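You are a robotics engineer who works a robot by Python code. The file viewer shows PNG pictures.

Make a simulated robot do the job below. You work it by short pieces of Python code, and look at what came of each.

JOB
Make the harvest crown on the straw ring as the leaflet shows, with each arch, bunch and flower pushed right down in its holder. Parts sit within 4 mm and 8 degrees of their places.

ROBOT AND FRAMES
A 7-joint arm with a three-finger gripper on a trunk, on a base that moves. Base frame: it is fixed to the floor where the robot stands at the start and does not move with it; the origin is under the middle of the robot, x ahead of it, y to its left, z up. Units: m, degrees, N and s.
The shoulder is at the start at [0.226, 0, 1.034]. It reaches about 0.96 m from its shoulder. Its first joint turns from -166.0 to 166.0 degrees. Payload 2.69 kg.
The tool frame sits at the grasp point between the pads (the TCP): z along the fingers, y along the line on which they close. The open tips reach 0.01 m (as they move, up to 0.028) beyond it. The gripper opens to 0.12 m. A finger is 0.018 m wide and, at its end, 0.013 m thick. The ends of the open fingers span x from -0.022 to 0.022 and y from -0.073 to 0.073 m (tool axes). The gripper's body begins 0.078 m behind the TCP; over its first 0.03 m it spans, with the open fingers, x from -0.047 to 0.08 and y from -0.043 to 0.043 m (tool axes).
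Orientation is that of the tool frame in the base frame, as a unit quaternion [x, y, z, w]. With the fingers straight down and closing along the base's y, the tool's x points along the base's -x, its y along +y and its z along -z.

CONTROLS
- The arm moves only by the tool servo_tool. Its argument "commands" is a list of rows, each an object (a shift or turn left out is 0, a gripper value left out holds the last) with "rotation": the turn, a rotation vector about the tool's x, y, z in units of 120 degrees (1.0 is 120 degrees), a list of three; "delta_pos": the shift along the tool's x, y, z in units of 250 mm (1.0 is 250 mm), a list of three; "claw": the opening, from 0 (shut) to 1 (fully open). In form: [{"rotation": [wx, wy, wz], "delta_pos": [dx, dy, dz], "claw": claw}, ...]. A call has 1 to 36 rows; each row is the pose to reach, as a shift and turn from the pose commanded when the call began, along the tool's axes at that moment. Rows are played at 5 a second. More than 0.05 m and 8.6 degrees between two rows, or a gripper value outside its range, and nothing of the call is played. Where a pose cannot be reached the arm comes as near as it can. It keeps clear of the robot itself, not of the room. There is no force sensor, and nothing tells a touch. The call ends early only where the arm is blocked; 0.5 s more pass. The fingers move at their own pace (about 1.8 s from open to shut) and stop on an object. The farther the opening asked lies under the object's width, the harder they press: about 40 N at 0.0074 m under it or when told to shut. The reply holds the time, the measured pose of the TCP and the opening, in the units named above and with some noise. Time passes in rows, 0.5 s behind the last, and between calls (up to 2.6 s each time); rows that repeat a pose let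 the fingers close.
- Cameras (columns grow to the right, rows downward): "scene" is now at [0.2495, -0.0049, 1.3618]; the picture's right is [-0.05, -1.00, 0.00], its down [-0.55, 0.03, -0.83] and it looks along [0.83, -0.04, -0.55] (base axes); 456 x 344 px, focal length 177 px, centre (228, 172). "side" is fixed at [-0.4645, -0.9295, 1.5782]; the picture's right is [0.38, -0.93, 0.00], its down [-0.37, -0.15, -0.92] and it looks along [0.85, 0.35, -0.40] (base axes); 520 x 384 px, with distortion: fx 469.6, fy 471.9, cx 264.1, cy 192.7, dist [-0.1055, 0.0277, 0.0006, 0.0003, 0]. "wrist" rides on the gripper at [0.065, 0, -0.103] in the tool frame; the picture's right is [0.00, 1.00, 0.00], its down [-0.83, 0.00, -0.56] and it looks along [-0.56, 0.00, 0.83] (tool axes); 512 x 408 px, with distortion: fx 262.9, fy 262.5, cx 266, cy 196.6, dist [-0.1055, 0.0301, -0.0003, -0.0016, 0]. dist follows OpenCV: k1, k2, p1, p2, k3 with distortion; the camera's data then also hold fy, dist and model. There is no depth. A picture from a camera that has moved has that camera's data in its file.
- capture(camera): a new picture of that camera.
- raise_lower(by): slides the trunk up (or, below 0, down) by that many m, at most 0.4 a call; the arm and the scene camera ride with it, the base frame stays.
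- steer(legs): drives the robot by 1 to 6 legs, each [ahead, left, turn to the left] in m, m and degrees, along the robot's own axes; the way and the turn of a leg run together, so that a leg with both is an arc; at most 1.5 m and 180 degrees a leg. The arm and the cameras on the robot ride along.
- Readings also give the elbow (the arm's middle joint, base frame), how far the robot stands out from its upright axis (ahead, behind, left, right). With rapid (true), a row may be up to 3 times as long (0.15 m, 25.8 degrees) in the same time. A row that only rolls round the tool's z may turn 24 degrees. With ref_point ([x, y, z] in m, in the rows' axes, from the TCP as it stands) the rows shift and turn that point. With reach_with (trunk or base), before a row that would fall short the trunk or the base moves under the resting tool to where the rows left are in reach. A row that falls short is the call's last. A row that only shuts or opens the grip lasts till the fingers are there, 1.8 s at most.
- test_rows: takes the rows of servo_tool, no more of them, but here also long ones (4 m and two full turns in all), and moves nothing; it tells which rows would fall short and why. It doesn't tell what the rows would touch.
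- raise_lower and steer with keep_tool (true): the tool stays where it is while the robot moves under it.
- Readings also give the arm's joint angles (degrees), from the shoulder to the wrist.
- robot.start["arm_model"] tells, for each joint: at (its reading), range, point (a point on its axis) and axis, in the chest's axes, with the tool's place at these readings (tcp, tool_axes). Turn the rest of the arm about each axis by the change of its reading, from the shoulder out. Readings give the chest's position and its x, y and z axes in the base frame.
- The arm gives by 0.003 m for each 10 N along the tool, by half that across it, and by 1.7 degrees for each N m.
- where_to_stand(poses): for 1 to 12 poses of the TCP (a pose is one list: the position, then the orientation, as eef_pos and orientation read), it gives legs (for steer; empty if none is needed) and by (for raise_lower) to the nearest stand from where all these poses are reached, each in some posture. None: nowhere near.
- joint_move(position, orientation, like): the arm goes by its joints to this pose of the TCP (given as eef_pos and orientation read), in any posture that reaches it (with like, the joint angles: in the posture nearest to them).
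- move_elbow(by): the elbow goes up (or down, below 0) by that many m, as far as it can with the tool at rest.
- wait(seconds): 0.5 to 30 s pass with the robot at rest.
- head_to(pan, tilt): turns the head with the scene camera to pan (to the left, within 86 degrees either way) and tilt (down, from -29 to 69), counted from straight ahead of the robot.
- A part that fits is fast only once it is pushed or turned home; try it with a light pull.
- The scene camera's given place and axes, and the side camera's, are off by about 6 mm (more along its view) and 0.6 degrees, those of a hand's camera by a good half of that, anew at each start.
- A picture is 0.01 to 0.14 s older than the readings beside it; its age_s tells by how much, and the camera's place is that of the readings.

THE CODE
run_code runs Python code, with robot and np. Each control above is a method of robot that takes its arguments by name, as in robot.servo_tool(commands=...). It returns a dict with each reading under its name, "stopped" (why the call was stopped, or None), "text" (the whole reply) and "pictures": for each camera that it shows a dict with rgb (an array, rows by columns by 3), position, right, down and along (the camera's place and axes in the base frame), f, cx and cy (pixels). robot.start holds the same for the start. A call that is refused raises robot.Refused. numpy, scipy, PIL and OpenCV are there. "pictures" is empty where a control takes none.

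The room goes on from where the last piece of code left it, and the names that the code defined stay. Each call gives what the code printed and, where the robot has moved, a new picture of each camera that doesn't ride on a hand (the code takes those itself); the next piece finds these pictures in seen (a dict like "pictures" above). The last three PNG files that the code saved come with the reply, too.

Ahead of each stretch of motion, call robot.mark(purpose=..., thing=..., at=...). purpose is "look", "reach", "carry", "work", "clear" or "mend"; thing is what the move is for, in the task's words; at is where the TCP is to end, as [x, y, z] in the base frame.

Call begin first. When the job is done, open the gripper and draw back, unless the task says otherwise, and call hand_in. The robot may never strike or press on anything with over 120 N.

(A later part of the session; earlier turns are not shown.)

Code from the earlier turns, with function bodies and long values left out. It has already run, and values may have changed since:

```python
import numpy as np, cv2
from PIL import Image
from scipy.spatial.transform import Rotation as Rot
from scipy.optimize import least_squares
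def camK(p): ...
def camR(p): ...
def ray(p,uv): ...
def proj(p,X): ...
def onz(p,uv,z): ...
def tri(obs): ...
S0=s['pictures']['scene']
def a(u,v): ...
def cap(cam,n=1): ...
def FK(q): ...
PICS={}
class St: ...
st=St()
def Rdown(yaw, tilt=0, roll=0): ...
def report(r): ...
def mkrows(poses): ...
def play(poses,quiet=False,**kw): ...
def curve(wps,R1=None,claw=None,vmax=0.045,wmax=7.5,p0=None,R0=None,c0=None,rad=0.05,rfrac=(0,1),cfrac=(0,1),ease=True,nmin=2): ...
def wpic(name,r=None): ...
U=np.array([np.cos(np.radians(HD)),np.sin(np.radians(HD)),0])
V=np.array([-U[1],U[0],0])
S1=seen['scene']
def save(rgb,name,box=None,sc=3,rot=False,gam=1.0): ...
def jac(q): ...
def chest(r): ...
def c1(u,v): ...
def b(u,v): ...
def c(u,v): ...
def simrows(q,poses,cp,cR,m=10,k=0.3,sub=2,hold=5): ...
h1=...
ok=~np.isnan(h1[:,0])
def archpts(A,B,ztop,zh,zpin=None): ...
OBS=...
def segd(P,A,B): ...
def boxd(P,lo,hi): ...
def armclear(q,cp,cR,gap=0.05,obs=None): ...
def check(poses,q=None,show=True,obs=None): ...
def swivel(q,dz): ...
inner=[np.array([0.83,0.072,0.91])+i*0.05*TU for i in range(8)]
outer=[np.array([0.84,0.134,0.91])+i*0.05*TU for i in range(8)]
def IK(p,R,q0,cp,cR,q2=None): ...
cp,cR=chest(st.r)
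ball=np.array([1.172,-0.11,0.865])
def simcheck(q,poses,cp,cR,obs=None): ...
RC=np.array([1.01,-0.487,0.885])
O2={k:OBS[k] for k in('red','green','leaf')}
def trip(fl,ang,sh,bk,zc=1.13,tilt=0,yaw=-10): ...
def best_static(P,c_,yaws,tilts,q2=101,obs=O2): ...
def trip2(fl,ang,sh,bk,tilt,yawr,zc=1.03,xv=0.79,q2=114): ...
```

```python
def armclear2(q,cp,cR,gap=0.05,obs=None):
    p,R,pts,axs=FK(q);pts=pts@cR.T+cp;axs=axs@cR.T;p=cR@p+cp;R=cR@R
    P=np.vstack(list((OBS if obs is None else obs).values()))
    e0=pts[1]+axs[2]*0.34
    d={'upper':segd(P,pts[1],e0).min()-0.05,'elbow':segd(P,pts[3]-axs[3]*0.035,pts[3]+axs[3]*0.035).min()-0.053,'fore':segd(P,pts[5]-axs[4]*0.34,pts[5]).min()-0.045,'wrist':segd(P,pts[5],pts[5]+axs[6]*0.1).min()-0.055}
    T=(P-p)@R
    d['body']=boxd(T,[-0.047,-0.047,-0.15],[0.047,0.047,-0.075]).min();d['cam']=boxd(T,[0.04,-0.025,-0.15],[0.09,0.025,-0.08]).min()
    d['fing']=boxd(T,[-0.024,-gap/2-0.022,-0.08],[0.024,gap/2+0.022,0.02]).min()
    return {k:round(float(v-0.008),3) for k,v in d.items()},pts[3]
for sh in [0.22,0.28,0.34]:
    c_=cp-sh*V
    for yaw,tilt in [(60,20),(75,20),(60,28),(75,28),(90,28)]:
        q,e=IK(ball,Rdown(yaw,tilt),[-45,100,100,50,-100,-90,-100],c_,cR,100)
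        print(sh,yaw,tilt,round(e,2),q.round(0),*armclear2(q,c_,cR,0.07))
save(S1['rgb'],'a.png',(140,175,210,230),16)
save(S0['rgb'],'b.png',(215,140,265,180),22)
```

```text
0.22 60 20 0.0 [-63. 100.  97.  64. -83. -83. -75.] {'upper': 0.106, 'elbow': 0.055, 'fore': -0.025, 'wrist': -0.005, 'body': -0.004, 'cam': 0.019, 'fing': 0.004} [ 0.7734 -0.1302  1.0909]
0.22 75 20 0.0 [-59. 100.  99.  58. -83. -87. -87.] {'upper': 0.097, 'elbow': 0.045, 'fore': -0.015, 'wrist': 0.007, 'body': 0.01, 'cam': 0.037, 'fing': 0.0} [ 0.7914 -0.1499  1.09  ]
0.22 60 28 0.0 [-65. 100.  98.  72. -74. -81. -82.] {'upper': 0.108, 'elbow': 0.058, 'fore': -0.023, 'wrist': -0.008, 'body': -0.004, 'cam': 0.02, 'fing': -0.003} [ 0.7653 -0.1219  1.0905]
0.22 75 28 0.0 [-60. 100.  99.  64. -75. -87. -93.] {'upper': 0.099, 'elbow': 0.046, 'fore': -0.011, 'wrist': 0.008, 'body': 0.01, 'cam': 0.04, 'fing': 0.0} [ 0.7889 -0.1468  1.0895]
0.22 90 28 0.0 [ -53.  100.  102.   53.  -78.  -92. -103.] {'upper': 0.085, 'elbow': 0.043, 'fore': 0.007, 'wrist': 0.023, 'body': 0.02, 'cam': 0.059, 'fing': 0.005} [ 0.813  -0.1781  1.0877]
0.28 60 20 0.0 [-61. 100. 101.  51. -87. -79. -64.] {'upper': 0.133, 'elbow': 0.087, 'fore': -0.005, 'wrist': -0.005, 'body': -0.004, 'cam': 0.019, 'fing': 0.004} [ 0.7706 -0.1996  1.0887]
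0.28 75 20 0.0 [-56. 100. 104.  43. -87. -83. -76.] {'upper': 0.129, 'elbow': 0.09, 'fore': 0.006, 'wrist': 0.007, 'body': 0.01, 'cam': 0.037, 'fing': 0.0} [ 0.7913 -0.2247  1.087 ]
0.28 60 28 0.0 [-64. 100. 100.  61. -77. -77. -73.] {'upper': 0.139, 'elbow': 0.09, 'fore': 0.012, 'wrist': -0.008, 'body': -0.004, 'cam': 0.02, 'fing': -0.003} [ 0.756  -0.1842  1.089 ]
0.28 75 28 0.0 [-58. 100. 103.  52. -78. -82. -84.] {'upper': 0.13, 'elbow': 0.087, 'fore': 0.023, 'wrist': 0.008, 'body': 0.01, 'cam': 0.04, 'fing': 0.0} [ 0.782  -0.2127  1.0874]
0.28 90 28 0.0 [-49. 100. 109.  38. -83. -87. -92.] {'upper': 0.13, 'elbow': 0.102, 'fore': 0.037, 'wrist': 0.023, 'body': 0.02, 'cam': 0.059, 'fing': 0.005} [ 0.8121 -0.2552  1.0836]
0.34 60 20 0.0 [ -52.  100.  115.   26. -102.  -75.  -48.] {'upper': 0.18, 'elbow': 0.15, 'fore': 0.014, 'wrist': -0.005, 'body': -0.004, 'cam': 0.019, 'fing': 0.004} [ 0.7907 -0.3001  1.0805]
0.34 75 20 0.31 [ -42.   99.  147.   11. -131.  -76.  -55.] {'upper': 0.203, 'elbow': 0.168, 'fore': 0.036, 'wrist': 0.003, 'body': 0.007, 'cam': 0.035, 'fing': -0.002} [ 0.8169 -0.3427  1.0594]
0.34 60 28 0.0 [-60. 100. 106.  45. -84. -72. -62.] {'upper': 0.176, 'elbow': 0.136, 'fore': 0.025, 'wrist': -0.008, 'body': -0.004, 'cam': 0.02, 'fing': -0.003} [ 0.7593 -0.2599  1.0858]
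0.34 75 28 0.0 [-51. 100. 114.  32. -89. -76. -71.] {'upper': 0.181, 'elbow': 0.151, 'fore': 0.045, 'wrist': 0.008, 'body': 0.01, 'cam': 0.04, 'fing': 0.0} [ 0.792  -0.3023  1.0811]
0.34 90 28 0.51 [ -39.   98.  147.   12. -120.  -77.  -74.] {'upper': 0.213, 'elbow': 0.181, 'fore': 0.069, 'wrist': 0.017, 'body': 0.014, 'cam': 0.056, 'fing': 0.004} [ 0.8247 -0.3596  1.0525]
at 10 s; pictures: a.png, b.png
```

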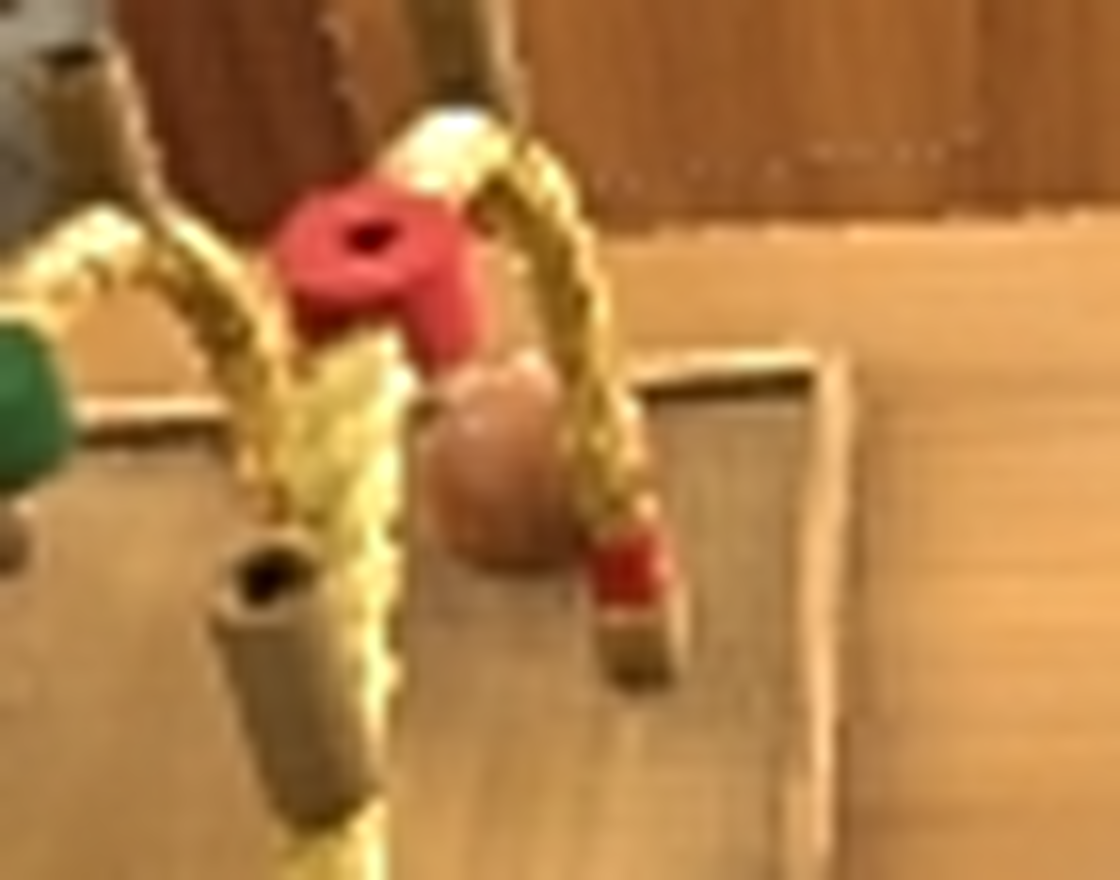

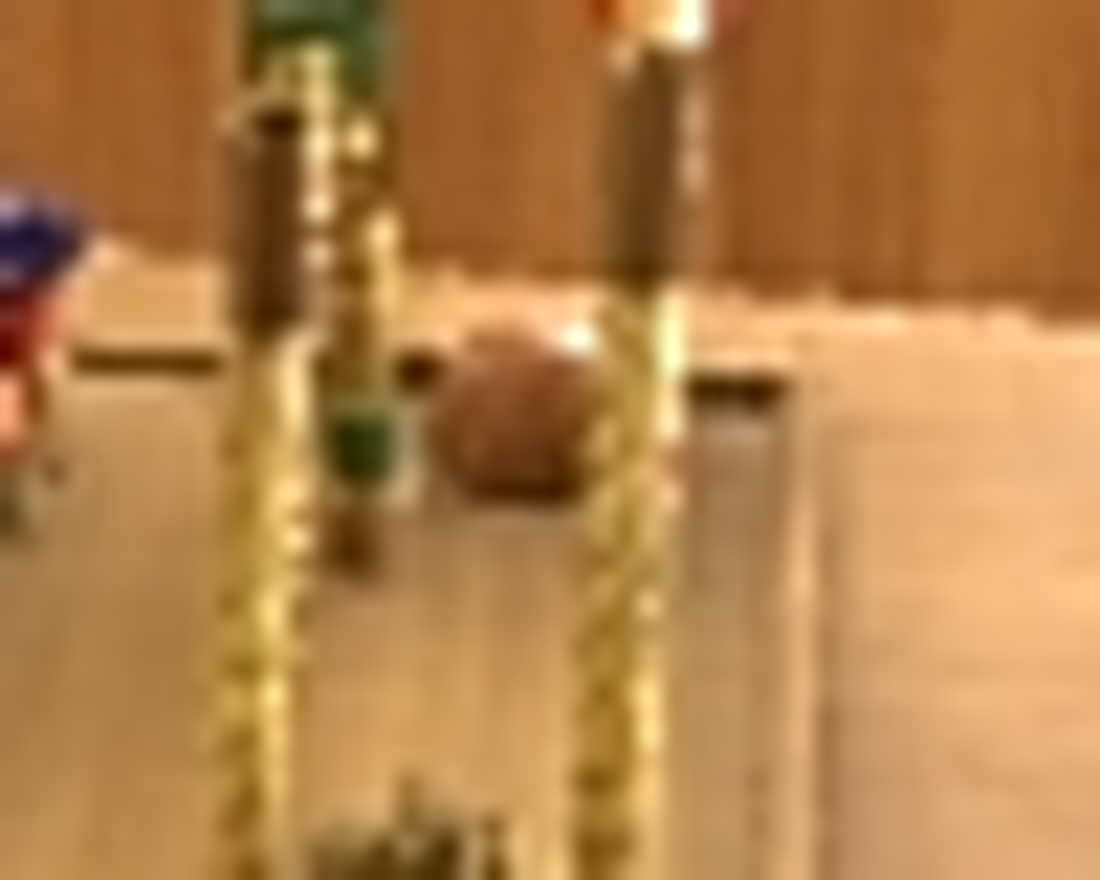

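```python
robot.mark(purpose='reach',thing='ball',at=[1.172,-0.11,0.868])
r=robot.move_elbow(by=0.045);report(r);st.r=r
r=robot.steer(legs=[[0.0,-0.28,0]],keep_tool=True);report(r);st.r=r;print(r['text'])
p=wpic('ring1b');print(p['position'],PICS['ring1']['position'],p['along'],PICS['ring1']['along'],p['right'],PICS['ring1']['right'])
save(np.hstack([p['rgb'],PICS['ring1']['rgb']]),'a.png',None,1.5)
```

```text
t 10.8 stop None eef [0.8801, -0.5007, 1.0313] err mm [ 0.1 -0.7  1.3] rot [ 0.    0.11 -0.04] gap 0.12 
   q [-22.7, 115.2, 75.0, 100.0, -117.8, -99.2, -91.6] elbow [0.8902, -0.1466, 1.1942] chest [0.4689, -0.1408, 1.0323]
t 16.9 stop None eef [0.8803, -0.5024, 1.0317] err mm [ 0.3 -2.4  1.7] rot [0.   0.11 0.07] gap 0.12 
   q [-63.9, 104.3, 61.8, 114.2, -115.8, -108.6, -66.9] elbow [0.7453, -0.1915, 1.1377] chest [0.4023, -0.4125, 1.0332]
time_s: 16.9
eef_pos: [0.8803, -0.5024, 1.0317]
orientation: [0.043, 0.999, 0.0, -0.001]
finger_gap: 0.12
joint angles: [-63.9, 104.3, 61.8, 114.2, -115.8, -108.6, -66.9]
elbow: [0.7453, -0.1915, 1.1377]
trunk travel left (down, up): [-0.61, 0.003]
robot x, y, heading: [0.2852, -0.3817, -13.8]
stands out: [0.66, 0.306, 0.362, 0.306]
chest position: [0.4023, -0.4125, 1.0332]
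chest axes: [[0.9718, -0.2357, -0.0001], [0.2357, 0.9718, 0.0002], [0.0, -0.0002, 1.0]]
head pan, tilt: [-3.0, 33.6]
[ 0.8145 -0.4961  1.1336] [ 0.8155 -0.4964  1.1348] [ 0.5546 -0.044  -0.831 ] [ 0.5526 -0.0473 -0.832 ] [0.0803 0.9968 0.0007] [ 0.0823  0.9966 -0.002 ]
at 17 s; pictures: scene, side, a.png
```

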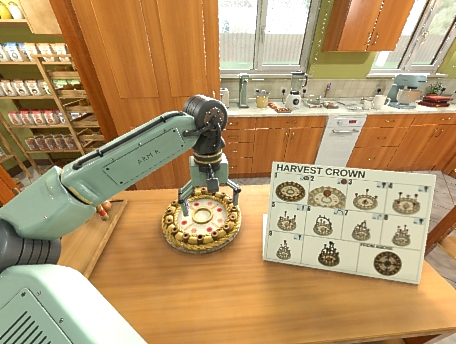

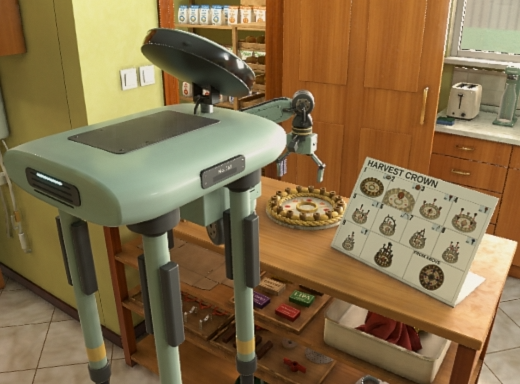

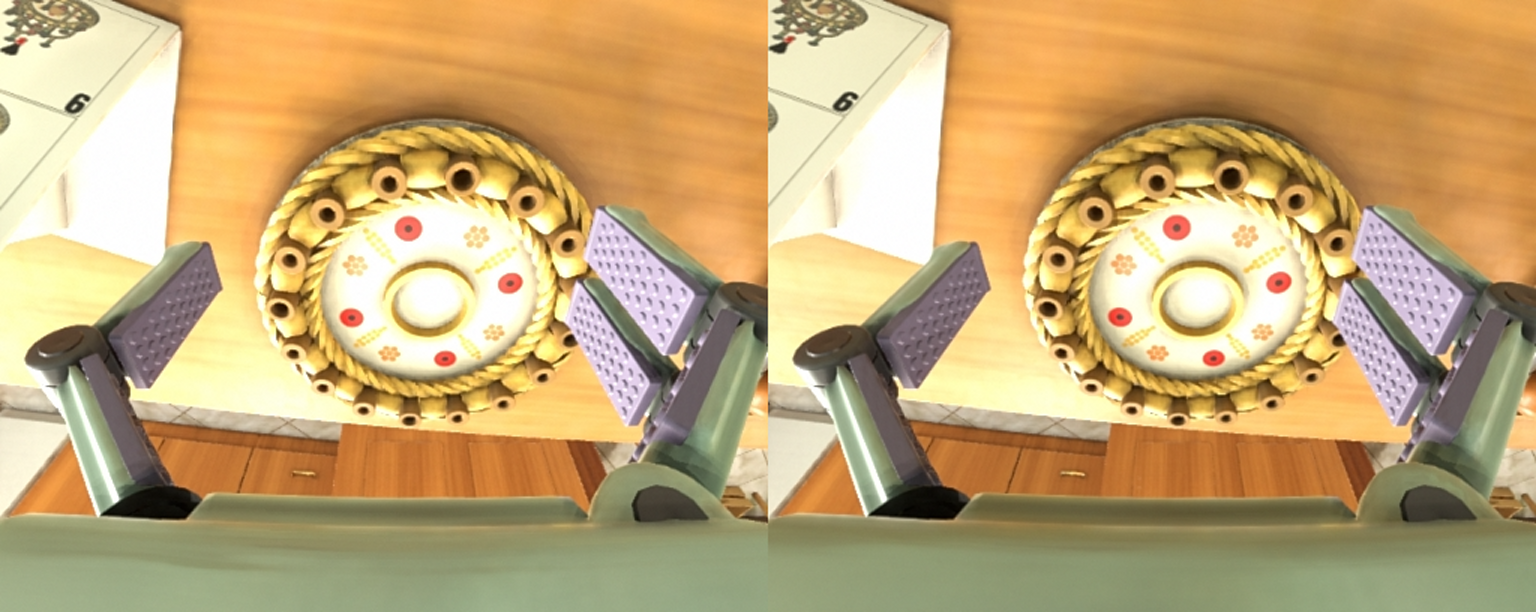

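```python
g=lambda p:cv2.cvtColor(np.asarray(p['rgb']).astype(np.uint8),cv2.COLOR_RGB2GRAY)
pa,pb=PICS['ring1'],PICS['ring1b'];pts=h1[ok].astype(np.float32).reshape(-1,1,2)
n_,_,_=cv2.calcOpticalFlowPyrLK(g(pa),g(pb),pts,None,winSize=(15,15))
print('seen shift',(n_-pts).reshape(-1,2).mean(0),'predicted',(proj(pb,onz(pa,h1[ok],0.885))-h1[ok]).mean(0))
a1=curve([[1.03,-0.45,1.0]],Rdown(38,8),claw=0.85);q1=check(a1)
a2=curve([[1.13,-0.33,1.0],[1.168,-0.21,0.985]],Rdown(86,28),claw=0.62,p0=a1[-1][0],R0=a1[-1][1],c0=0.85);q2=check(a2,q1)
r=play(a1);p=wpic('ring2');save(p['rgb'],'a.png',None,3)
```

```text
seen shift [-0.2847  0.4559] predicted [-1.101   0.7392]
rows 8 q end [ -60.  108.   77.   94. -101. -101.  -88.] elbow [ 0.76  -0.216  1.153] {'red': (0.114, 'elbow', 0), 'green': (0.168, 'elbow', 0), 'leaf': (0.093, 'fing', 0), 'fl': (0.149, 'elbow', 0)} q2 max 108 q4 min 94 q6 min -107
rows 9 q end [ -47.  108.   98.   46.  -80. -100.  -94.] elbow [ 0.805 -0.275  1.14 ] {'red': (0.034, 'fing', 8), 'green': (0.101, 'fing', 10), 'leaf': (0.178, 'cam', 0), 'fl': (0.166, 'elbow', 0)} q2 max 110 q4 min 46 q6 min -102
t 18.9 stop None eef [1.0315, -0.4513, 1.0024] err mm [ 1.5 -1.3  2.4] rot [-0.07 -0.03 -0.08] gap 0.1019 
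   q [-59.6, 108.2, 77.1, 93.5, -101.3, -100.8, -88.0] elbow [0.7637, -0.214, 1.1571] chest [0.4029, -0.4132, 1.0361]
at 19 s; pictures: scene, side, a.png
```

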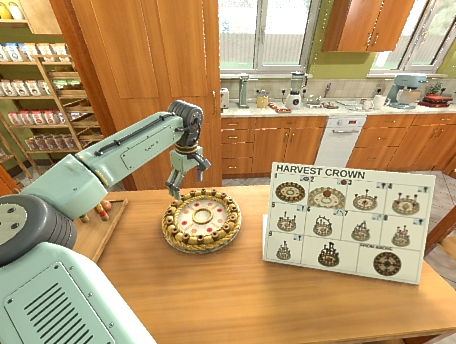

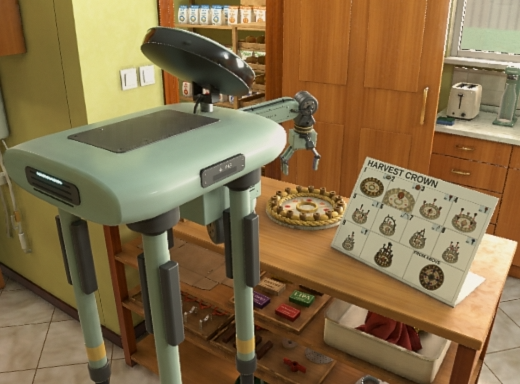

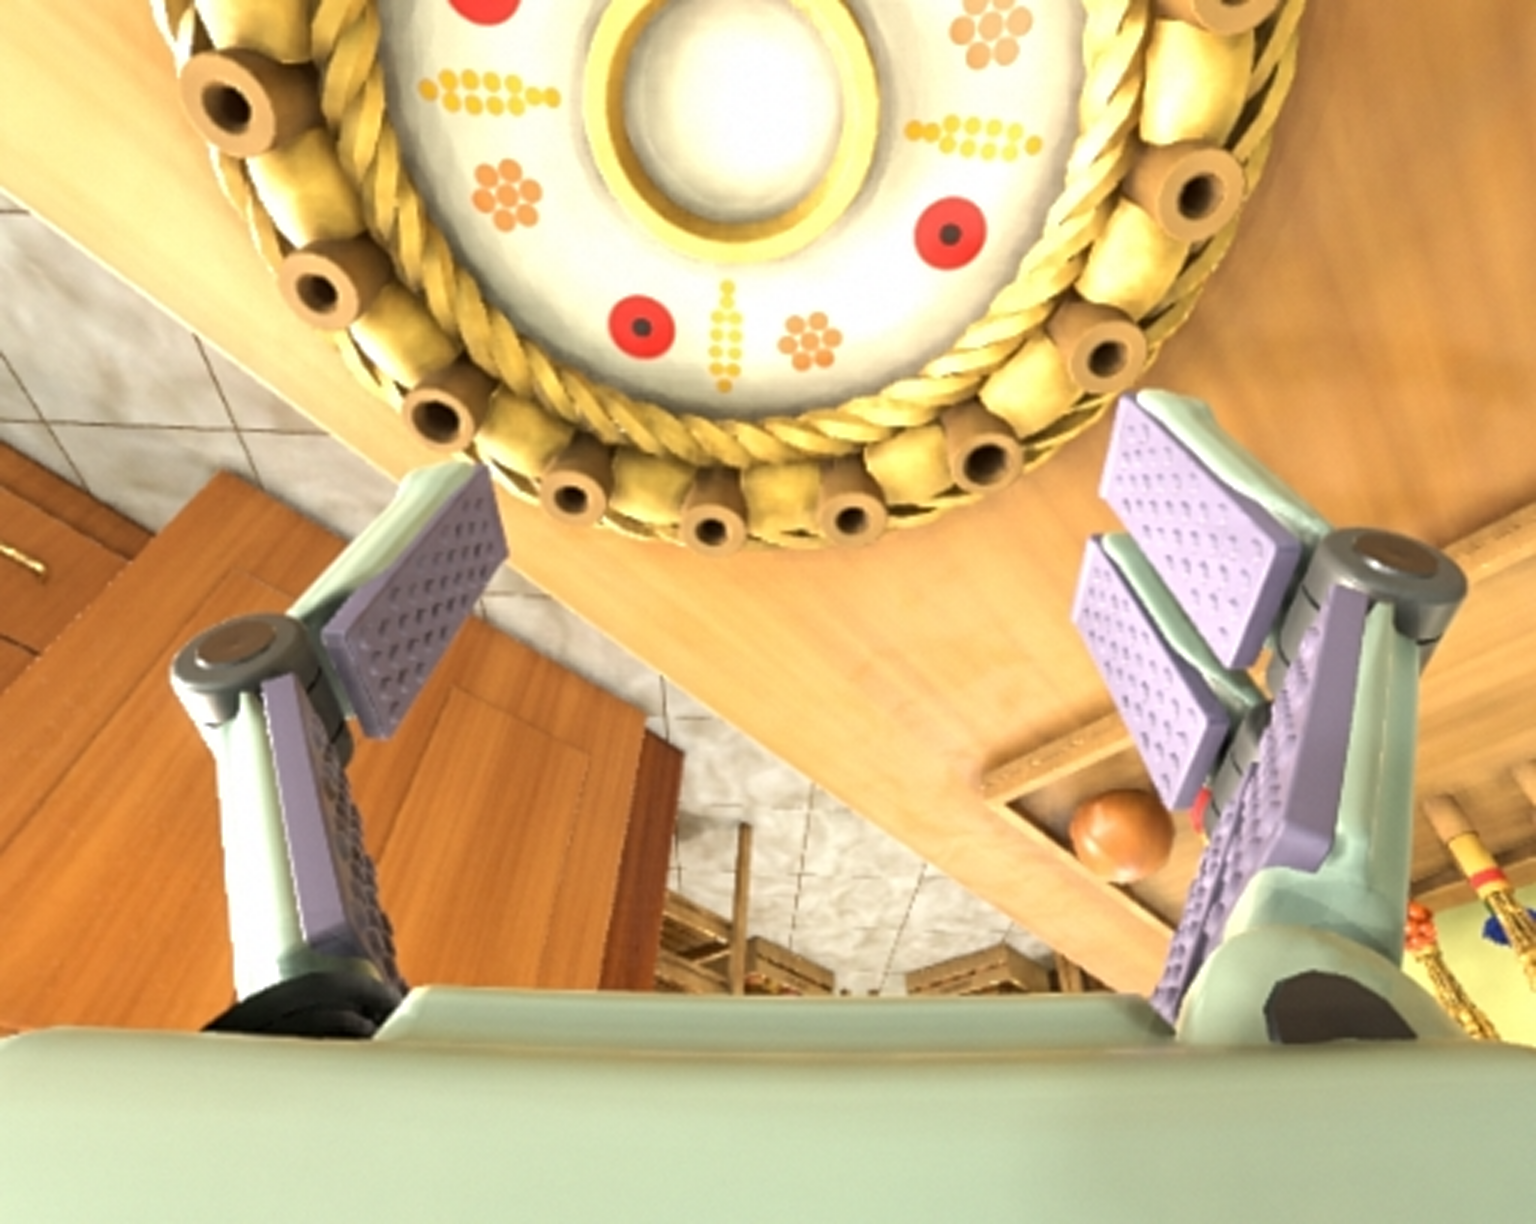

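```python
w3=lambda u,v:((u+0.5)/3-0.5,(v+0.5)/3-0.5)
X,e=tri([(PICS['ring2'],w3(1121,835)),(S1,(140+508/16-0.5,175+465/16-0.5)),(S0,(215+520/22-0.5,140+415/22-0.5))]);print(X,e)
a2=curve([[1.13,-0.34,1.0],[1.165,-0.225,0.975]],Rdown(86,28),claw=0.62);check(a2)
r=play(a2);p=wpic('ball1');save(p['rgb'],'a.png',None,3)
```

```text
[ 1.1634 -0.108   0.8553] [array([ 0.7, -3.4]), array([ 0.9, -0.4]), array([-0.8, -0.8])]
rows 9 q end [ -48.  108.   98.   51.  -81. -100.  -98.] elbow [ 0.804 -0.27   1.14 ] {'red': (0.046, 'fing', 10), 'green': (0.115, 'fing', 10), 'leaf': (0.177, 'cam', 0), 'fl': (0.168, 'elbow', 0)} q2 max 110 q4 min 51 q6 min -101
t 21.4 stop None eef [1.1649, -0.2251, 0.9757] err mm [-0.1 -0.1  0.7] rot [0.1  0.17 0.28] gap 0.0744 
   q [-47.7, 108.3, 99.0, 49.9, -81.7, -100.0, -97.9] elbow [0.8023, -0.2757, 1.1408] chest [0.4034, -0.4135, 1.0331]
at 21 s; pictures: scene, side, a.png
```

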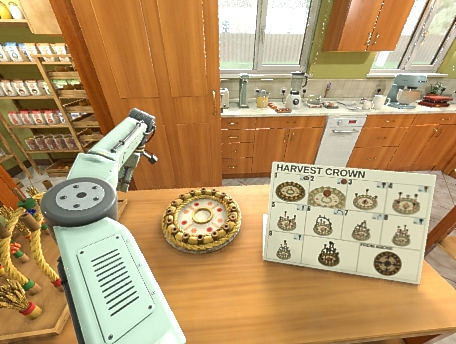

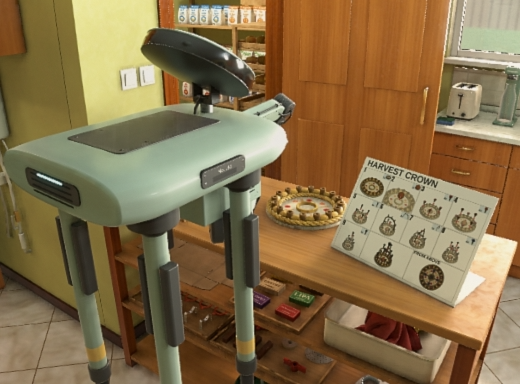

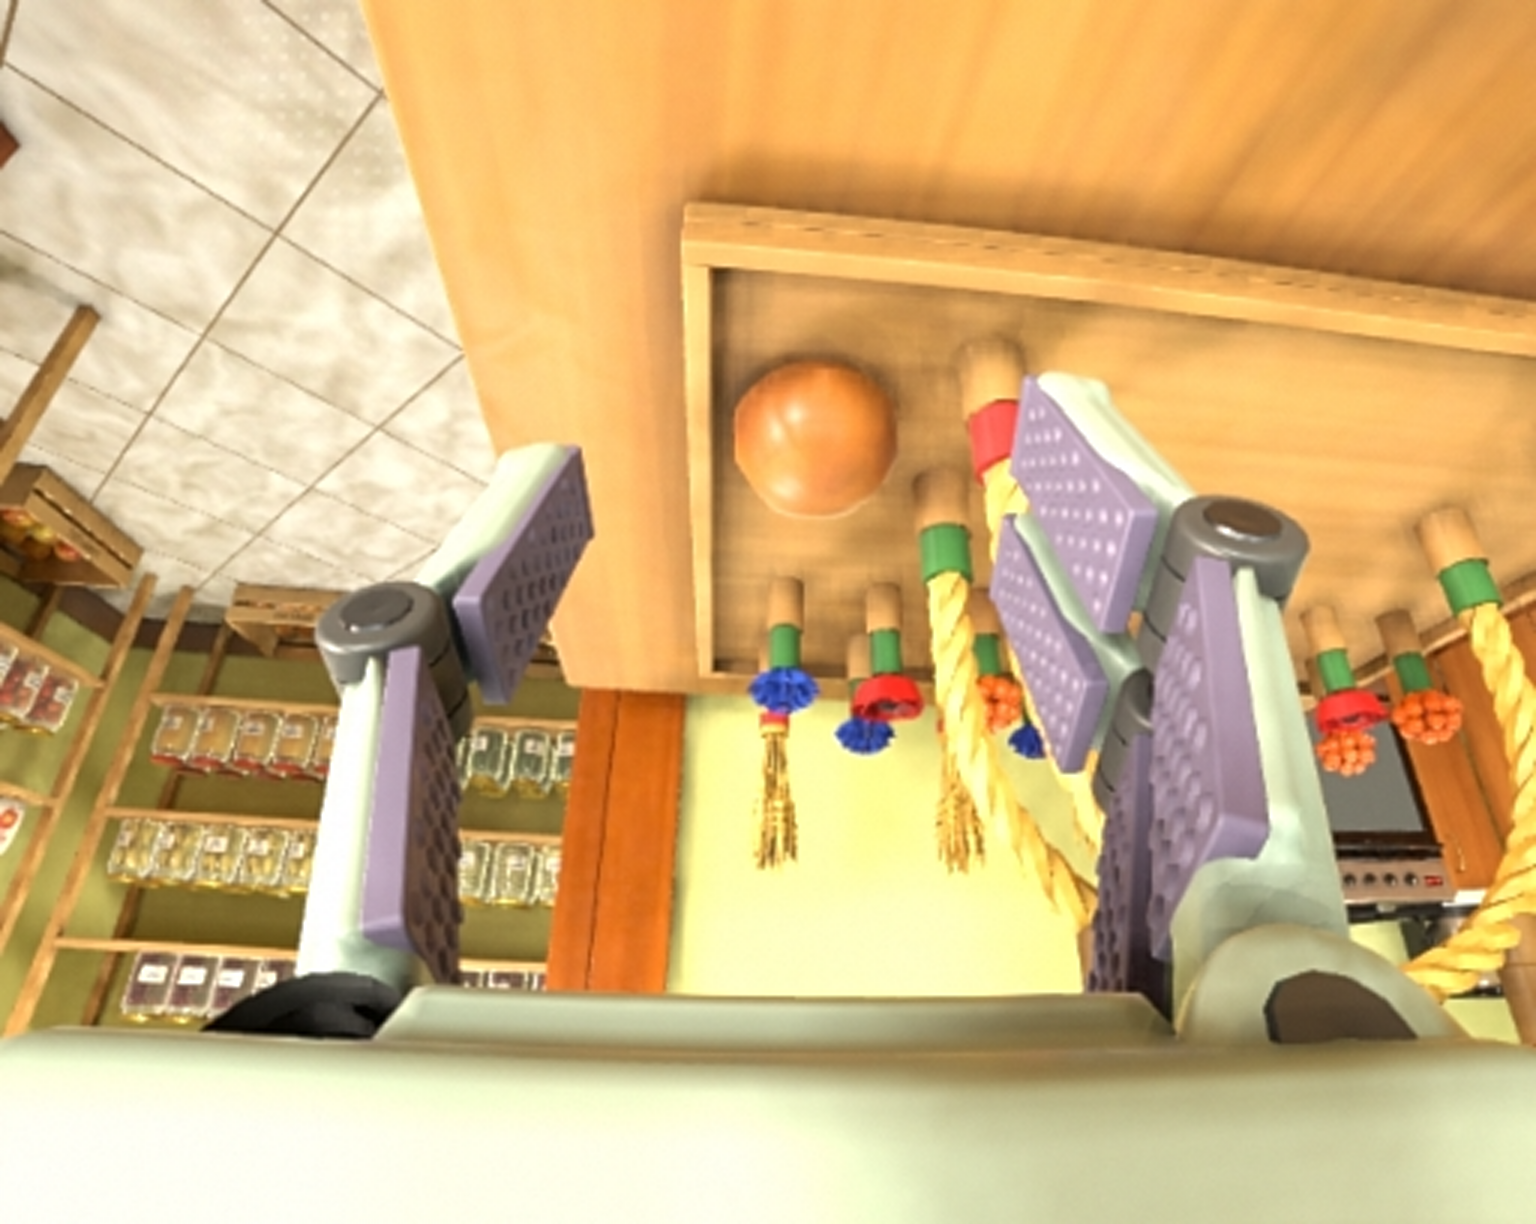

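```python
from scipy.ndimage import map_coordinates, gaussian_filter
def rectify(p,c,half=0.016,res=0.0002,ex=(1,0,0),ey=(0,1,0)):
    n=int(round(half/res));t=np.arange(-n,n+1)*res
    X=np.array(c)+t[None,:,None]*np.array(ex)-t[:,None,None]*np.array(ey)
    uv=proj(p,X.reshape(-1,3)).reshape(len(t),len(t),2).astype(np.float32)
    return cv2.remap(np.asarray(p['rgb']).astype(np.float32),uv[...,0],uv[...,1],cv2.INTER_CUBIC)
def montage(ims,ncol,name,sc=1):
    h=max(i.shape[0] for i in ims);w=max(i.shape[1] for i in ims);nr=(len(ims)+ncol-1)//ncol
    M=np.zeros((nr*(h+2),ncol*(w+2),3),np.float32)
    for k,i in enumerate(ims): M[(k//ncol)*(h+2):(k//ncol)*(h+2)+i.shape[0],(k%ncol)*(w+2):(k%ncol)*(w+2)+i.shape[1]]=i
    save(M,name,None,sc)
def fitcircle(p,c,rads,search=0.003,res=0.0002):
    half=max(rads)+search+0.003
    im=rectify(p,c,half,res);n=im.shape[0]//2
    sm=gaussian_filter(im,(1.5,1.5,0));gy,gx=np.gradient(sm,axis=(0,1))
    th=np.linspace(0,2*np.pi,72,endpoint=False)
    def score(d):
        sc=0
        for r_ in rads:
            x=n+(d[0]+r_*np.cos(th))/res;y=n-(d[1]+r_*np.sin(th))/res
            gr=np.array([map_coordinates(gx[...,k],[y,x],order=1)*np.cos(th)-map_coordinates(gy[...,k],[y,x],order=1)*np.sin(th) for k in range(3)])
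            sc+=np.mean(np.sqrt(np.linalg.norm(gr,axis=0)))
        return sc
    gs=np.arange(-search,search+1e-9,0.0005);best=max((score((x,y)),x,y) for x in gs for y in gs)
    from scipy.optimize import minimize
    o=minimize(lambda d:-score(d/1000),np.array(best[1:])*1000,method='Nelder-Mead',options={'xatol':0.02,'fatol':1e-4,'initial_simplex':np.array(best[1:])*1000+np.array([[0,0],[.3,0],[0,.3]])})
    d=o.x/1000
    for r_ in rads:
        for t in th[::3]: im[int(round(n-(d[1]+r_*np.sin(t))/res)),int(round(n+(d[0]+r_*np.cos(t))/res))]=(0,255,255)
    return np.array(c)+[d[0],d[1],0],-o.fun,im
h2={12:(227,103),11:(317,288),10:(436,418),9:(571,497),8:(711,529),7:(852,516),6:(986,462),5:(1105,356),4:(1198,193)}
# which index is which
for k,uv in h2.items():
    X=onz(PICS['ring2'],w3(*uv),0.885);print(k,X,np.degrees(np.arctan2(X[1]+0.4874,X[0]-1.0105)).round(1),(190.47-22.5*k+180)%360-180)
pb=PICS['ball1']
print(tri([(PICS['ring2'],w3(1121,835)),(pb,w3(816,438))]))
print('ang dia',np.degrees(np.arccos(ray(pb,w3(735,438))@ray(pb,w3(897,438)))),np.degrees(np.arccos(ray(pb,w3(816,360))@ray(pb,w3(816,517)))),pb['position'])
```

```text
12 [ 1.0783 -0.5899  0.885 ] -56.5 -79.53
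11 [ 1.1114 -0.5571  0.885 ] -34.6 -57.03
10 [ 1.1302 -0.5139  0.885 ] -12.5 -34.53
9 [ 1.1308 -0.4667  0.885 ] 9.7 -12.030000000000001
8 [ 1.1134 -0.4233  0.885 ] 31.9 10.469999999999999
7 [ 1.0799 -0.3898  0.885 ] 54.6 32.97
6 [ 1.0376 -0.3706  0.885 ] 77.0 55.47
5 [ 0.9907 -0.3701  0.885 ] 99.6 77.97000000000003
4 [ 0.9463 -0.3875  0.885 ] 122.7 100.47000000000003
(array([ 1.1642, -0.1151,  0.8627]), [array([-0.9, -0.8]), array([0.7, 1.7])])
ang dia 11.567879614133847 11.111307603148058 [ 1.1579 -0.3308  1.036 ]
at 21 s; pictures: none, as the robot has not moved
```

```python
RING=np.array([1.009,-0.487,0.887,0.119,np.radians(190.3)])
def holder(k,RG=None):
    RG=RING if RG is None else RG;a_=RG[4]-np.array(k)*np.pi/8
    return np.stack([RG[0]+RG[3]*np.cos(a_),RG[1]+RG[3]*np.sin(a_),RG[2]+0*a_],-1)
ims=[];OB={}
for name,ks in [('ring1',[0,1,2,3,6,7,8,9,10,11,12,13,14,15]),('ring1b',[0,1,2,3,6,7,8,9,10,11,12,13,14,15]),('ring2',[3,4,5,6,7,8,9,10,11])]:
    for k in ks:
        c_,sc_,im=fitcircle(PICS[name],holder(k),[0.0102,0.0062]);ims.append(im)
        OB[(name,k)]=proj(PICS[name],c_)
montage(ims,10,'a.png',1)
```

```text
at 21 s; pictures: a.png
```

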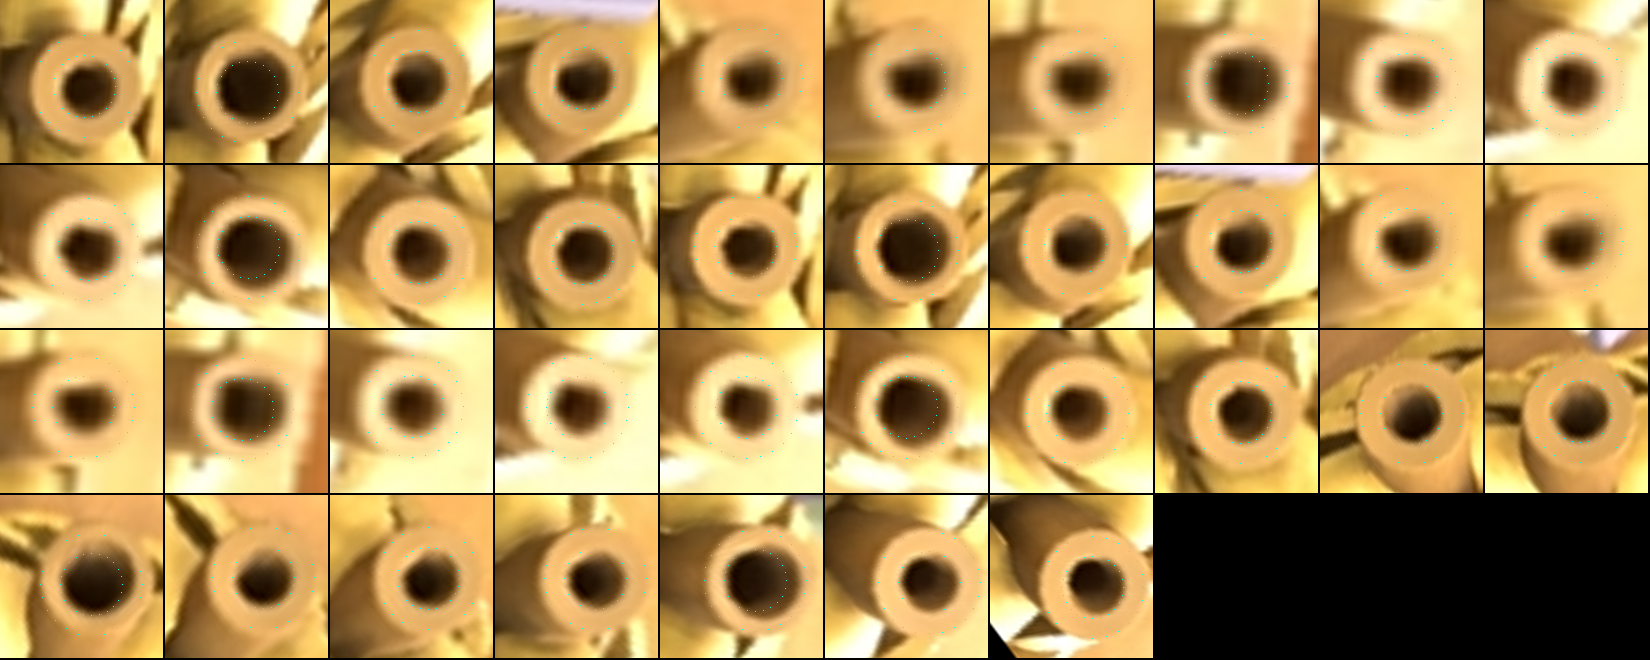

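```python
def rads(k): return [0.0109,0.0073 if k%4==1 else 0.0055]
for (name,k) in list(OB):
    c_,sc_,im=fitcircle(PICS[name],onz(PICS[name],OB[(name,k)],RING[2]),rads(k),search=0.001);OB[(name,k)]=proj(PICS[name],c_)
def mount0():
    ts=[];Rs=[]
    for n,p in PICS.items():
        Rr=Rot.from_quat(p['read']['orientation']);ts.append(Rr.inv().apply(p['position']-np.array(p['read']['eef_pos'])));Rs.append((Rr.inv()*Rot.from_matrix(camR(p))).as_quat())
    return np.mean(ts,0),Rot.from_quat(Rs).mean(),np.std(ts,0)
M0t,M0R,sd=mount0();print(M0t,M0R.as_matrix().T,sd)
def toolmeas(p):
    Rc=Rot.from_matrix(camR(p))*M0R.inv();pc=p['position']-Rc.apply(M0t)
    Rr=Rot.from_quat(p['read']['orientation']);pr=np.array(p['read']['eef_pos'])
    return (pc+pr)/2,Rot.from_quat([Rc.as_quat(),Rr.as_quat()]).mean()
def mkcam(p,tp,tR,Mt,MR):
    q=dict(p);Rm=(tR*MR).as_matrix();q['position']=tp+tR.apply(Mt);q['right'],q['down'],q['along']=Rm.T;return q
PT={}   # name -> initial 3d point ; PO[(pic,name)] -> uv
PO={}
CAL={}
def BA(verbose=True,spx=0.3):
    global RING,Mt,MR
    names=sorted({n for n,k in OB}|{n for n,k in PO});pn=sorted({k for n,k in PO})
    meas={n:toolmeas(PICS[n]) for n in names}
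    byk={n:[k for (m,k) in OB if m==n] for n in names};byp={n:[k for (m,k) in PO if m==n] for n in names}
    def unpack(x):
        Mt_=M0t+x[:3]*1e-3;MR_=M0R*Rot.from_rotvec(np.radians(x[3:6]));RG=RING+x[6:11]*np.array([1e-3]*4+[1e-2])
        T={n:(meas[n][0]+x[11+6*i:14+6*i]*1e-3,Rot.from_rotvec(np.radians(x[14+6*i:17+6*i]))*meas[n][1]) for i,n in enumerate(names)}
        o=11+6*len(names);P={k:PT[k]+x[o+3*i:o+3*i+3]*1e-3 for i,k in enumerate(pn)}
        return Mt_,MR_,RG,T,P
    def res(x,detail=False):
        Mt_,MR_,RG,T,P=unpack(x);out=[x[:3]/2.5,x[3:6]/0.3];det={}
        for i,n in enumerate(names):
            out+=[x[11+6*i:14+6*i]/0.7,x[14+6*i:17+6*i]/0.1]
            cm=mkcam(PICS[n],*T[n],Mt_,MR_);e=[]
            if byk[n]: e.append((proj(cm,holder(byk[n],RG))-np.array([OB[(n,k)] for k in byk[n]]))/spx)
            if byp[n]: e.append((proj(cm,np.array([P[k] for k in byp[n]]))-np.array([PO[(n,k)] for k in byp[n]]))/0.6)
            e=np.vstack(e);out.append(e.ravel());det[n]=e
        return det if detail else np.concatenate(out)
    o=least_squares(res,np.zeros(11+6*len(names)+3*len(pn)),loss='soft_l1',f_scale=2.0)
    det=res(o.x,True);Mt,MR,RG,T,P=unpack(o.x);RING=RG;PT.update(P)
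    C=np.linalg.pinv(o.jac.T@o.jac);sg=np.sqrt(np.diag(C))
    for n in names:
        CAL[n]=mkcam(PICS[n],*T[n],Mt,MR);CAL[n]['tool']=T[n]
        if verbose: print(n,'rms %.2f'%np.sqrt(np.mean(det[n]**2)),'true-cmd mm',((T[n][0]-PICS[n]['cmd'][0])*1000).round(1),'deg',np.degrees((T[n][1]*Rot.from_quat(PICS[n]['cmd'][1]).inv()).as_rotvec()).round(2))
    print('mount',o.x[:6].round(2),'+-',sg[:6].round(2));print('ring',RING[:4],np.degrees(RING[4]).round(2),'+-',sg[6:11].round(2))
def cal(n):
    if n in CAL: return CAL[n]
    T=toolmeas(PICS[n]);c_=mkcam(PICS[n],*T,Mt,MR);c_['tool']=T;return c_
BA()
```

```text
[ 0.0655 -0.0003 -0.1027] [[ 0.0051  1.     -0.0005]
 [-0.8308  0.004  -0.5566]
 [-0.5566  0.0033  0.8308]] [0.0006 0.001  0.0006]
ring1 rms 0.28 true-cmd mm [ 0.8 -1.6  1.7] deg [-0.13  0.16  0.01]
ring1b rms 0.39 true-cmd mm [-0.4 -1.8  1.7] deg [0.02 0.05 0.11]
ring2 rms 0.67 true-cmd mm [ 1.3 -0.7  2.3] deg [-0.15 -0.04 -0.04]
mount [-0.23  0.75 -0.12 -0.48 -0.34 -0.22] +- [1.68 2.29 2.48 0.1  0.19 0.25]
ring [ 1.015  -0.4883  0.886   0.1209] 190.59 +- [2.08 2.3  4.1  1.52 0.53]
at 21 s; pictures: none, as the robot has not moved
```

```python
def grid(rgb,name,box,sc,step=10,marks=None,gam=1.0,rot=False):
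    a_=np.asarray(rgb).astype(np.float32)[box[1]:box[3],box[0]:box[2]]
    a_=(255*(np.clip(cv2.resize(a_,None,fx=sc,fy=sc,interpolation=cv2.INTER_CUBIC),0,255)/255)**gam).astype(np.uint8).copy()
    if marks is not None:
        for m in marks:
            col=m[1] if isinstance(m,tuple) and len(m)==2 and np.ndim(m[0]) else (0,255,255);uvs=np.array(m[0] if isinstance(m,tuple) and np.ndim(m[0]) else m).reshape(-1,2)
            for u,v in uvs: cv2.circle(a_,(int(round((u-box[0]+0.5)*sc-0.5)),int(round((v-box[1]+0.5)*sc-0.5))),2,col,-1)
    if rot: a_=a_[::-1,::-1].copy()
    if name: Image.fromarray(a_).save(name)
    return a_
def Z(box,sc): return lambda u,v:(box[0]+(u+0.5)/sc-0.5,box[1]+(v+0.5)/sc-0.5)
grid(PICS['leaf1']['rgb'],'a.png',(60,150,170,270),9)
grid(PICS['leaf1']['rgb'],'b.png',(365,128,485,292),8)
```

```text
at 21 s; pictures: a.png, b.png
```

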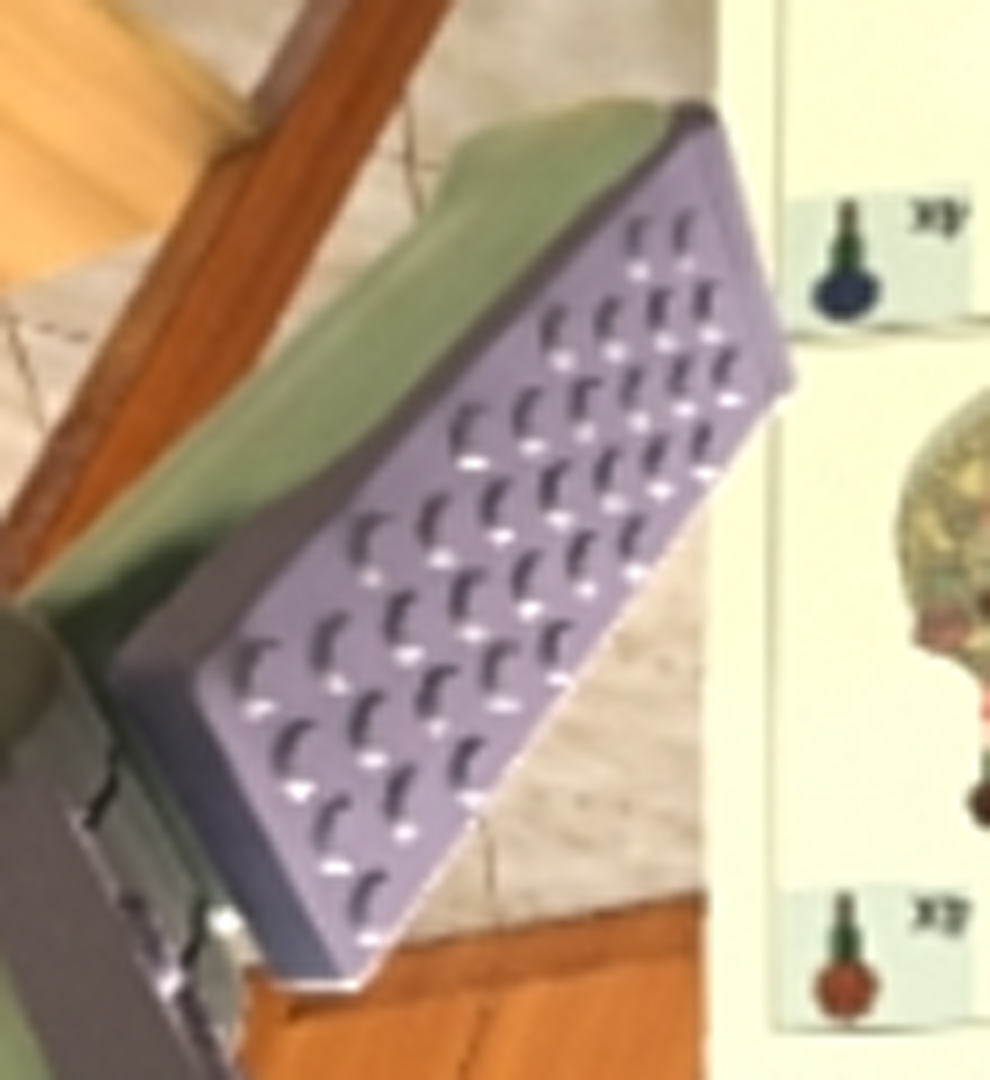

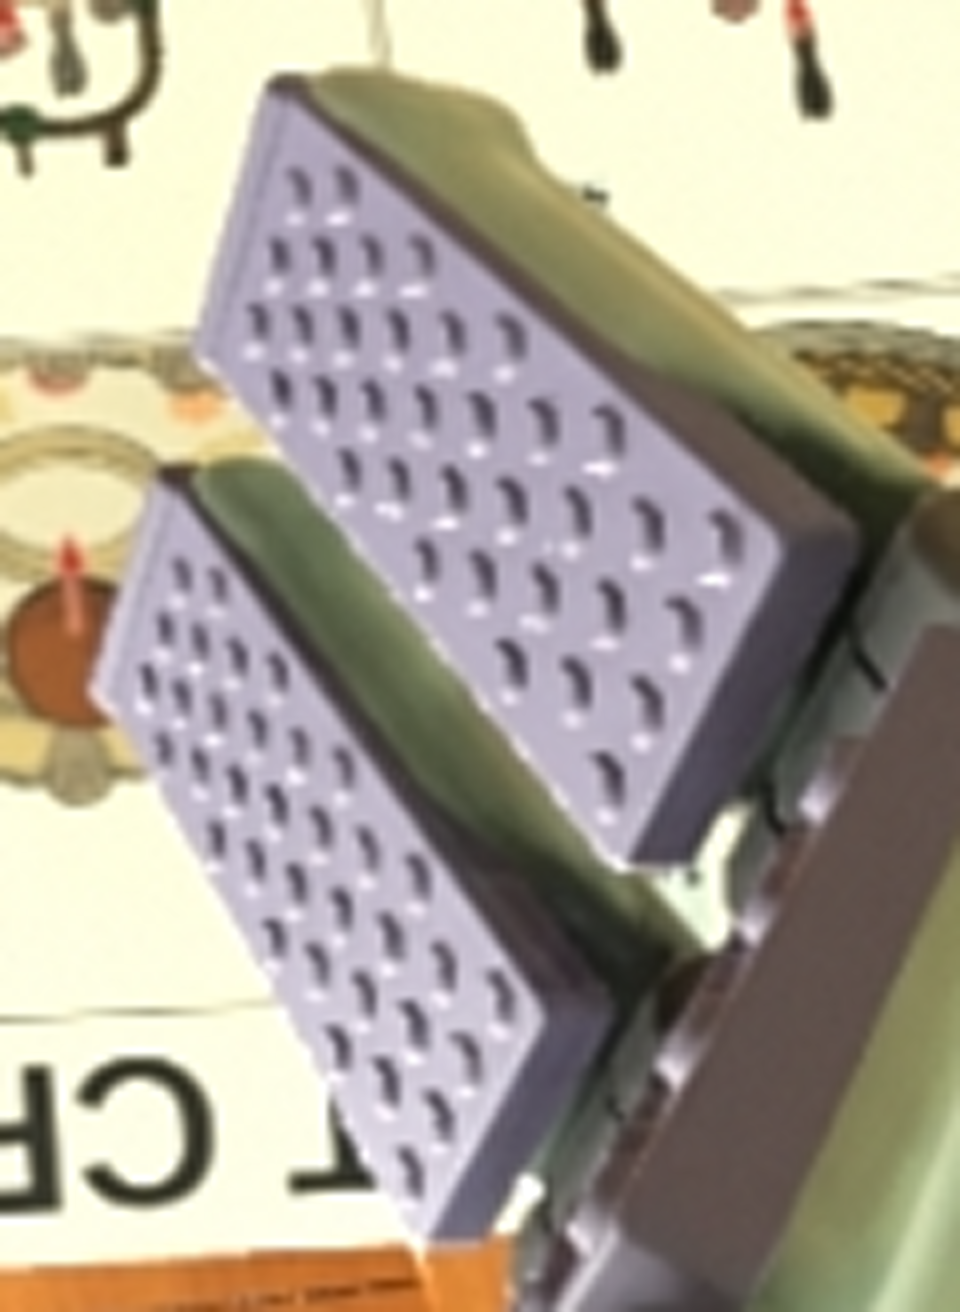

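```python
za=Z((60,150),9);zb=Z((365,128),8)
PADUV=np.array([za(717,113),za(795,387),za(195,680),za(357,988), zb(270,85),zb(196,357),zb(785,535),zb(622,868), zb(160,480),zb(88,692),zb(550,1008),zb(422,1252)])
def padpts(hw,zt,zb_,yg,xo):
    out=[]
    for xc,y in [(0,-yg),(xo,yg),(-xo,yg)]:
        out+=[[xc+hw,y,zt],[xc-hw,y,zt],[xc+hw,y,zb_],[xc-hw,y,zb_]]
    return np.array(out)
def padres(x):
    cm=mkcam(PICS['leaf1'],np.zeros(3),Rot.identity(),M0t+x[:3]*1e-3,M0R*Rot.from_rotvec(np.radians(x[3:6])))
    return np.r_[((proj(cm,padpts(*(x[6:]*1e-3)))-PADUV)/0.4).ravel(),x[:3]/3,x[3:6]/0.35,(x[6]-9)/1,(x[7]-10)/0.5,(x[9]-60)/0.1,(x[10]-13)/1]
o=least_squares(padres,[0,0,0,0,0,0,9,10,-28,60,13]);print(o.x.round(2),np.sqrt(np.diag(np.linalg.inv(o.jac.T@o.jac))).round(2));print((o.fun[:24]*0.4).round(1))
```

```text
[ -4.43  -0.31   1.53   0.99   0.22  -0.18   8.4    9.96 -37.15  60.01  12.71] [0.22 0.38 0.58 0.13 0.16 0.05 0.06 0.49 0.52 0.1  0.07]
[-0.3 -0.2 -1.  -0.6  0.8 -0.8  0.2  1.3 -0.2  0.6  0.  -0.6 -0.4 -0.2 -0.2 -0.1  0.2 -0.7  1.3 -0.3 -0.3  0.6  0.   0.6]
at 21 s; pictures: none, as the robot has not moved
```

```python
def padpts(x):
    hw,hwb,zt,zb_,yg,ygb,xo=x*1e-3;out=[]
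    for xc,sg in [(0,-1),(xo,1),(-xo,1)]:
        out+=[[xc+hw,sg*yg,zt],[xc-hw,sg*yg,zt],[xc+hwb,sg*ygb,zb_],[xc-hwb,sg*ygb,zb_]]
    return np.array(out)
PAD0=np.array([8.5,8.5,10,-37,60,60,13]);PADS=np.array([0.7,0.7,0.7,10,0.5,0.7,0.5])
def BA(verbose=True,spx=0.3):
    global RING,Mt,MR,PADX
    names=sorted({n for n,k in OB}|{n for n,k in PO});pn=sorted({k for n,k in PO})
    meas={n:toolmeas(PICS[n]) for n in names}
    byk={n:[k for (m,k) in OB if m==n] for n in names};byp={n:[k for (m,k) in PO if m==n] for n in names}
    def unpack(x):
        Mt_=M0t+x[:3]*1e-3;MR_=M0R*Rot.from_rotvec(np.radians(x[3:6]));RG=RING+x[6:11]*np.array([1e-3]*4+[1e-2])
        T={n:(meas[n][0]+x[11+6*i:14+6*i]*1e-3,Rot.from_rotvec(np.radians(x[14+6*i:17+6*i]))*meas[n][1]) for i,n in enumerate(names)}
        o=11+6*len(names);P={k:PT[k]+x[o+3*i:o+3*i+3]*1e-3 for i,k in enumerate(pn)}
        return Mt_,MR_,RG,T,P
    def res(x,detail=False):
        Mt_,MR_,RG,T,P=unpack(x);out=[x[:3]/2.5,x[3:6]/0.35,x[-7:]/PADS];det={}
        e=(proj(mkcam(PICS['leaf1'],np.zeros(3),Rot.identity(),Mt_,MR_),padpts(PAD0+x[-7:]))-PADUV)/0.7;out.append(e.ravel());det['pad']=e
        for i,n in enumerate(names):
            out+=[x[11+6*i:14+6*i]/0.7,x[14+6*i:17+6*i]/0.1]
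            cm=mkcam(PICS[n],*T[n],Mt_,MR_);e=[]
            if byk[n]: e.append((proj(cm,holder(byk[n],RG))-np.array([OB[(n,k)] for k in byk[n]]))/spx)
            if byp[n]: e.append((proj(cm,np.array([P[k] for k in byp[n]]))-np.array([PO[(n,k)] for k in byp[n]]))/0.6)
            e=np.vstack(e);out.append(e.ravel());det[n]=e
        return det if detail else np.concatenate(out)
    o=least_squares(res,np.zeros(11+6*len(names)+3*len(pn)+7),loss='soft_l1',f_scale=2.0)
    det=res(o.x,True);Mt,MR,RG,T,P=unpack(o.x);RING=RG;PT.update(P);PADX=PAD0+o.x[-7:]
    C=np.linalg.pinv(o.jac.T@o.jac);sg=np.sqrt(np.diag(C))
    for n in names:
        CAL[n]=mkcam(PICS[n],*T[n],Mt,MR);CAL[n]['tool']=T[n]
        if verbose: print(n,'rms %.2f'%np.sqrt(np.mean(det[n]**2)),'true-cmd mm',((T[n][0]-PICS[n]['cmd'][0])*1000).round(1),'deg',np.degrees((T[n][1]*Rot.from_quat(PICS[n]['cmd'][1]).inv()).as_rotvec()).round(2))
    print('mount',o.x[:6].round(2),'+-',sg[:6].round(2),'pad',PADX.round(1),'rms %.2f'%np.sqrt(np.mean(det['pad']**2)));print('ring',RING[:4],np.degrees(RING[4]).round(2),'+-',sg[6:11].round(2))
    return det
det=BA();print(det['pad'].round(1).ravel())
grid(PICS['ball1']['rgb'],'a.png',(220,60,400,300),6,rot=False)
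grid(PICS['ring2']['rgb'],'b.png',(320,230,420,320),10)
```

```text
ring1 rms 0.29 true-cmd mm [ 0.8 -1.3  1.8] deg [-0.13  0.15  0.02]
ring1b rms 0.39 true-cmd mm [-0.4 -1.5  1.8] deg [0.01 0.04 0.12]
ring2 rms 0.69 true-cmd mm [ 1.3 -1.3  2.2] deg [-0.18 -0.05 -0.04]
mount [-1.31  1.03  2.69 -0.45 -0.34 -0.16] +- [0.5  0.34 1.   0.1  0.13 0.08] pad [  8.7   8.6   9.7 -35.9  59.9  61.6  13. ] rms 0.45
ring [ 1.0158 -0.4878  0.8835  0.1207] 190.55 +- [1.09 0.55 1.82 0.73 0.22]
[ 0.1  0.3  0.2  0.1 -0.1 -0.9  0.1  0.3  0.2  0.1 -0.3 -0.4  0.5  0.7 -0.1  0.  -0.2 -0.6  1.   0.3 -0.6  0.7 -0.6 -0.5]
at 21 s; pictures: a.png, b.png
```

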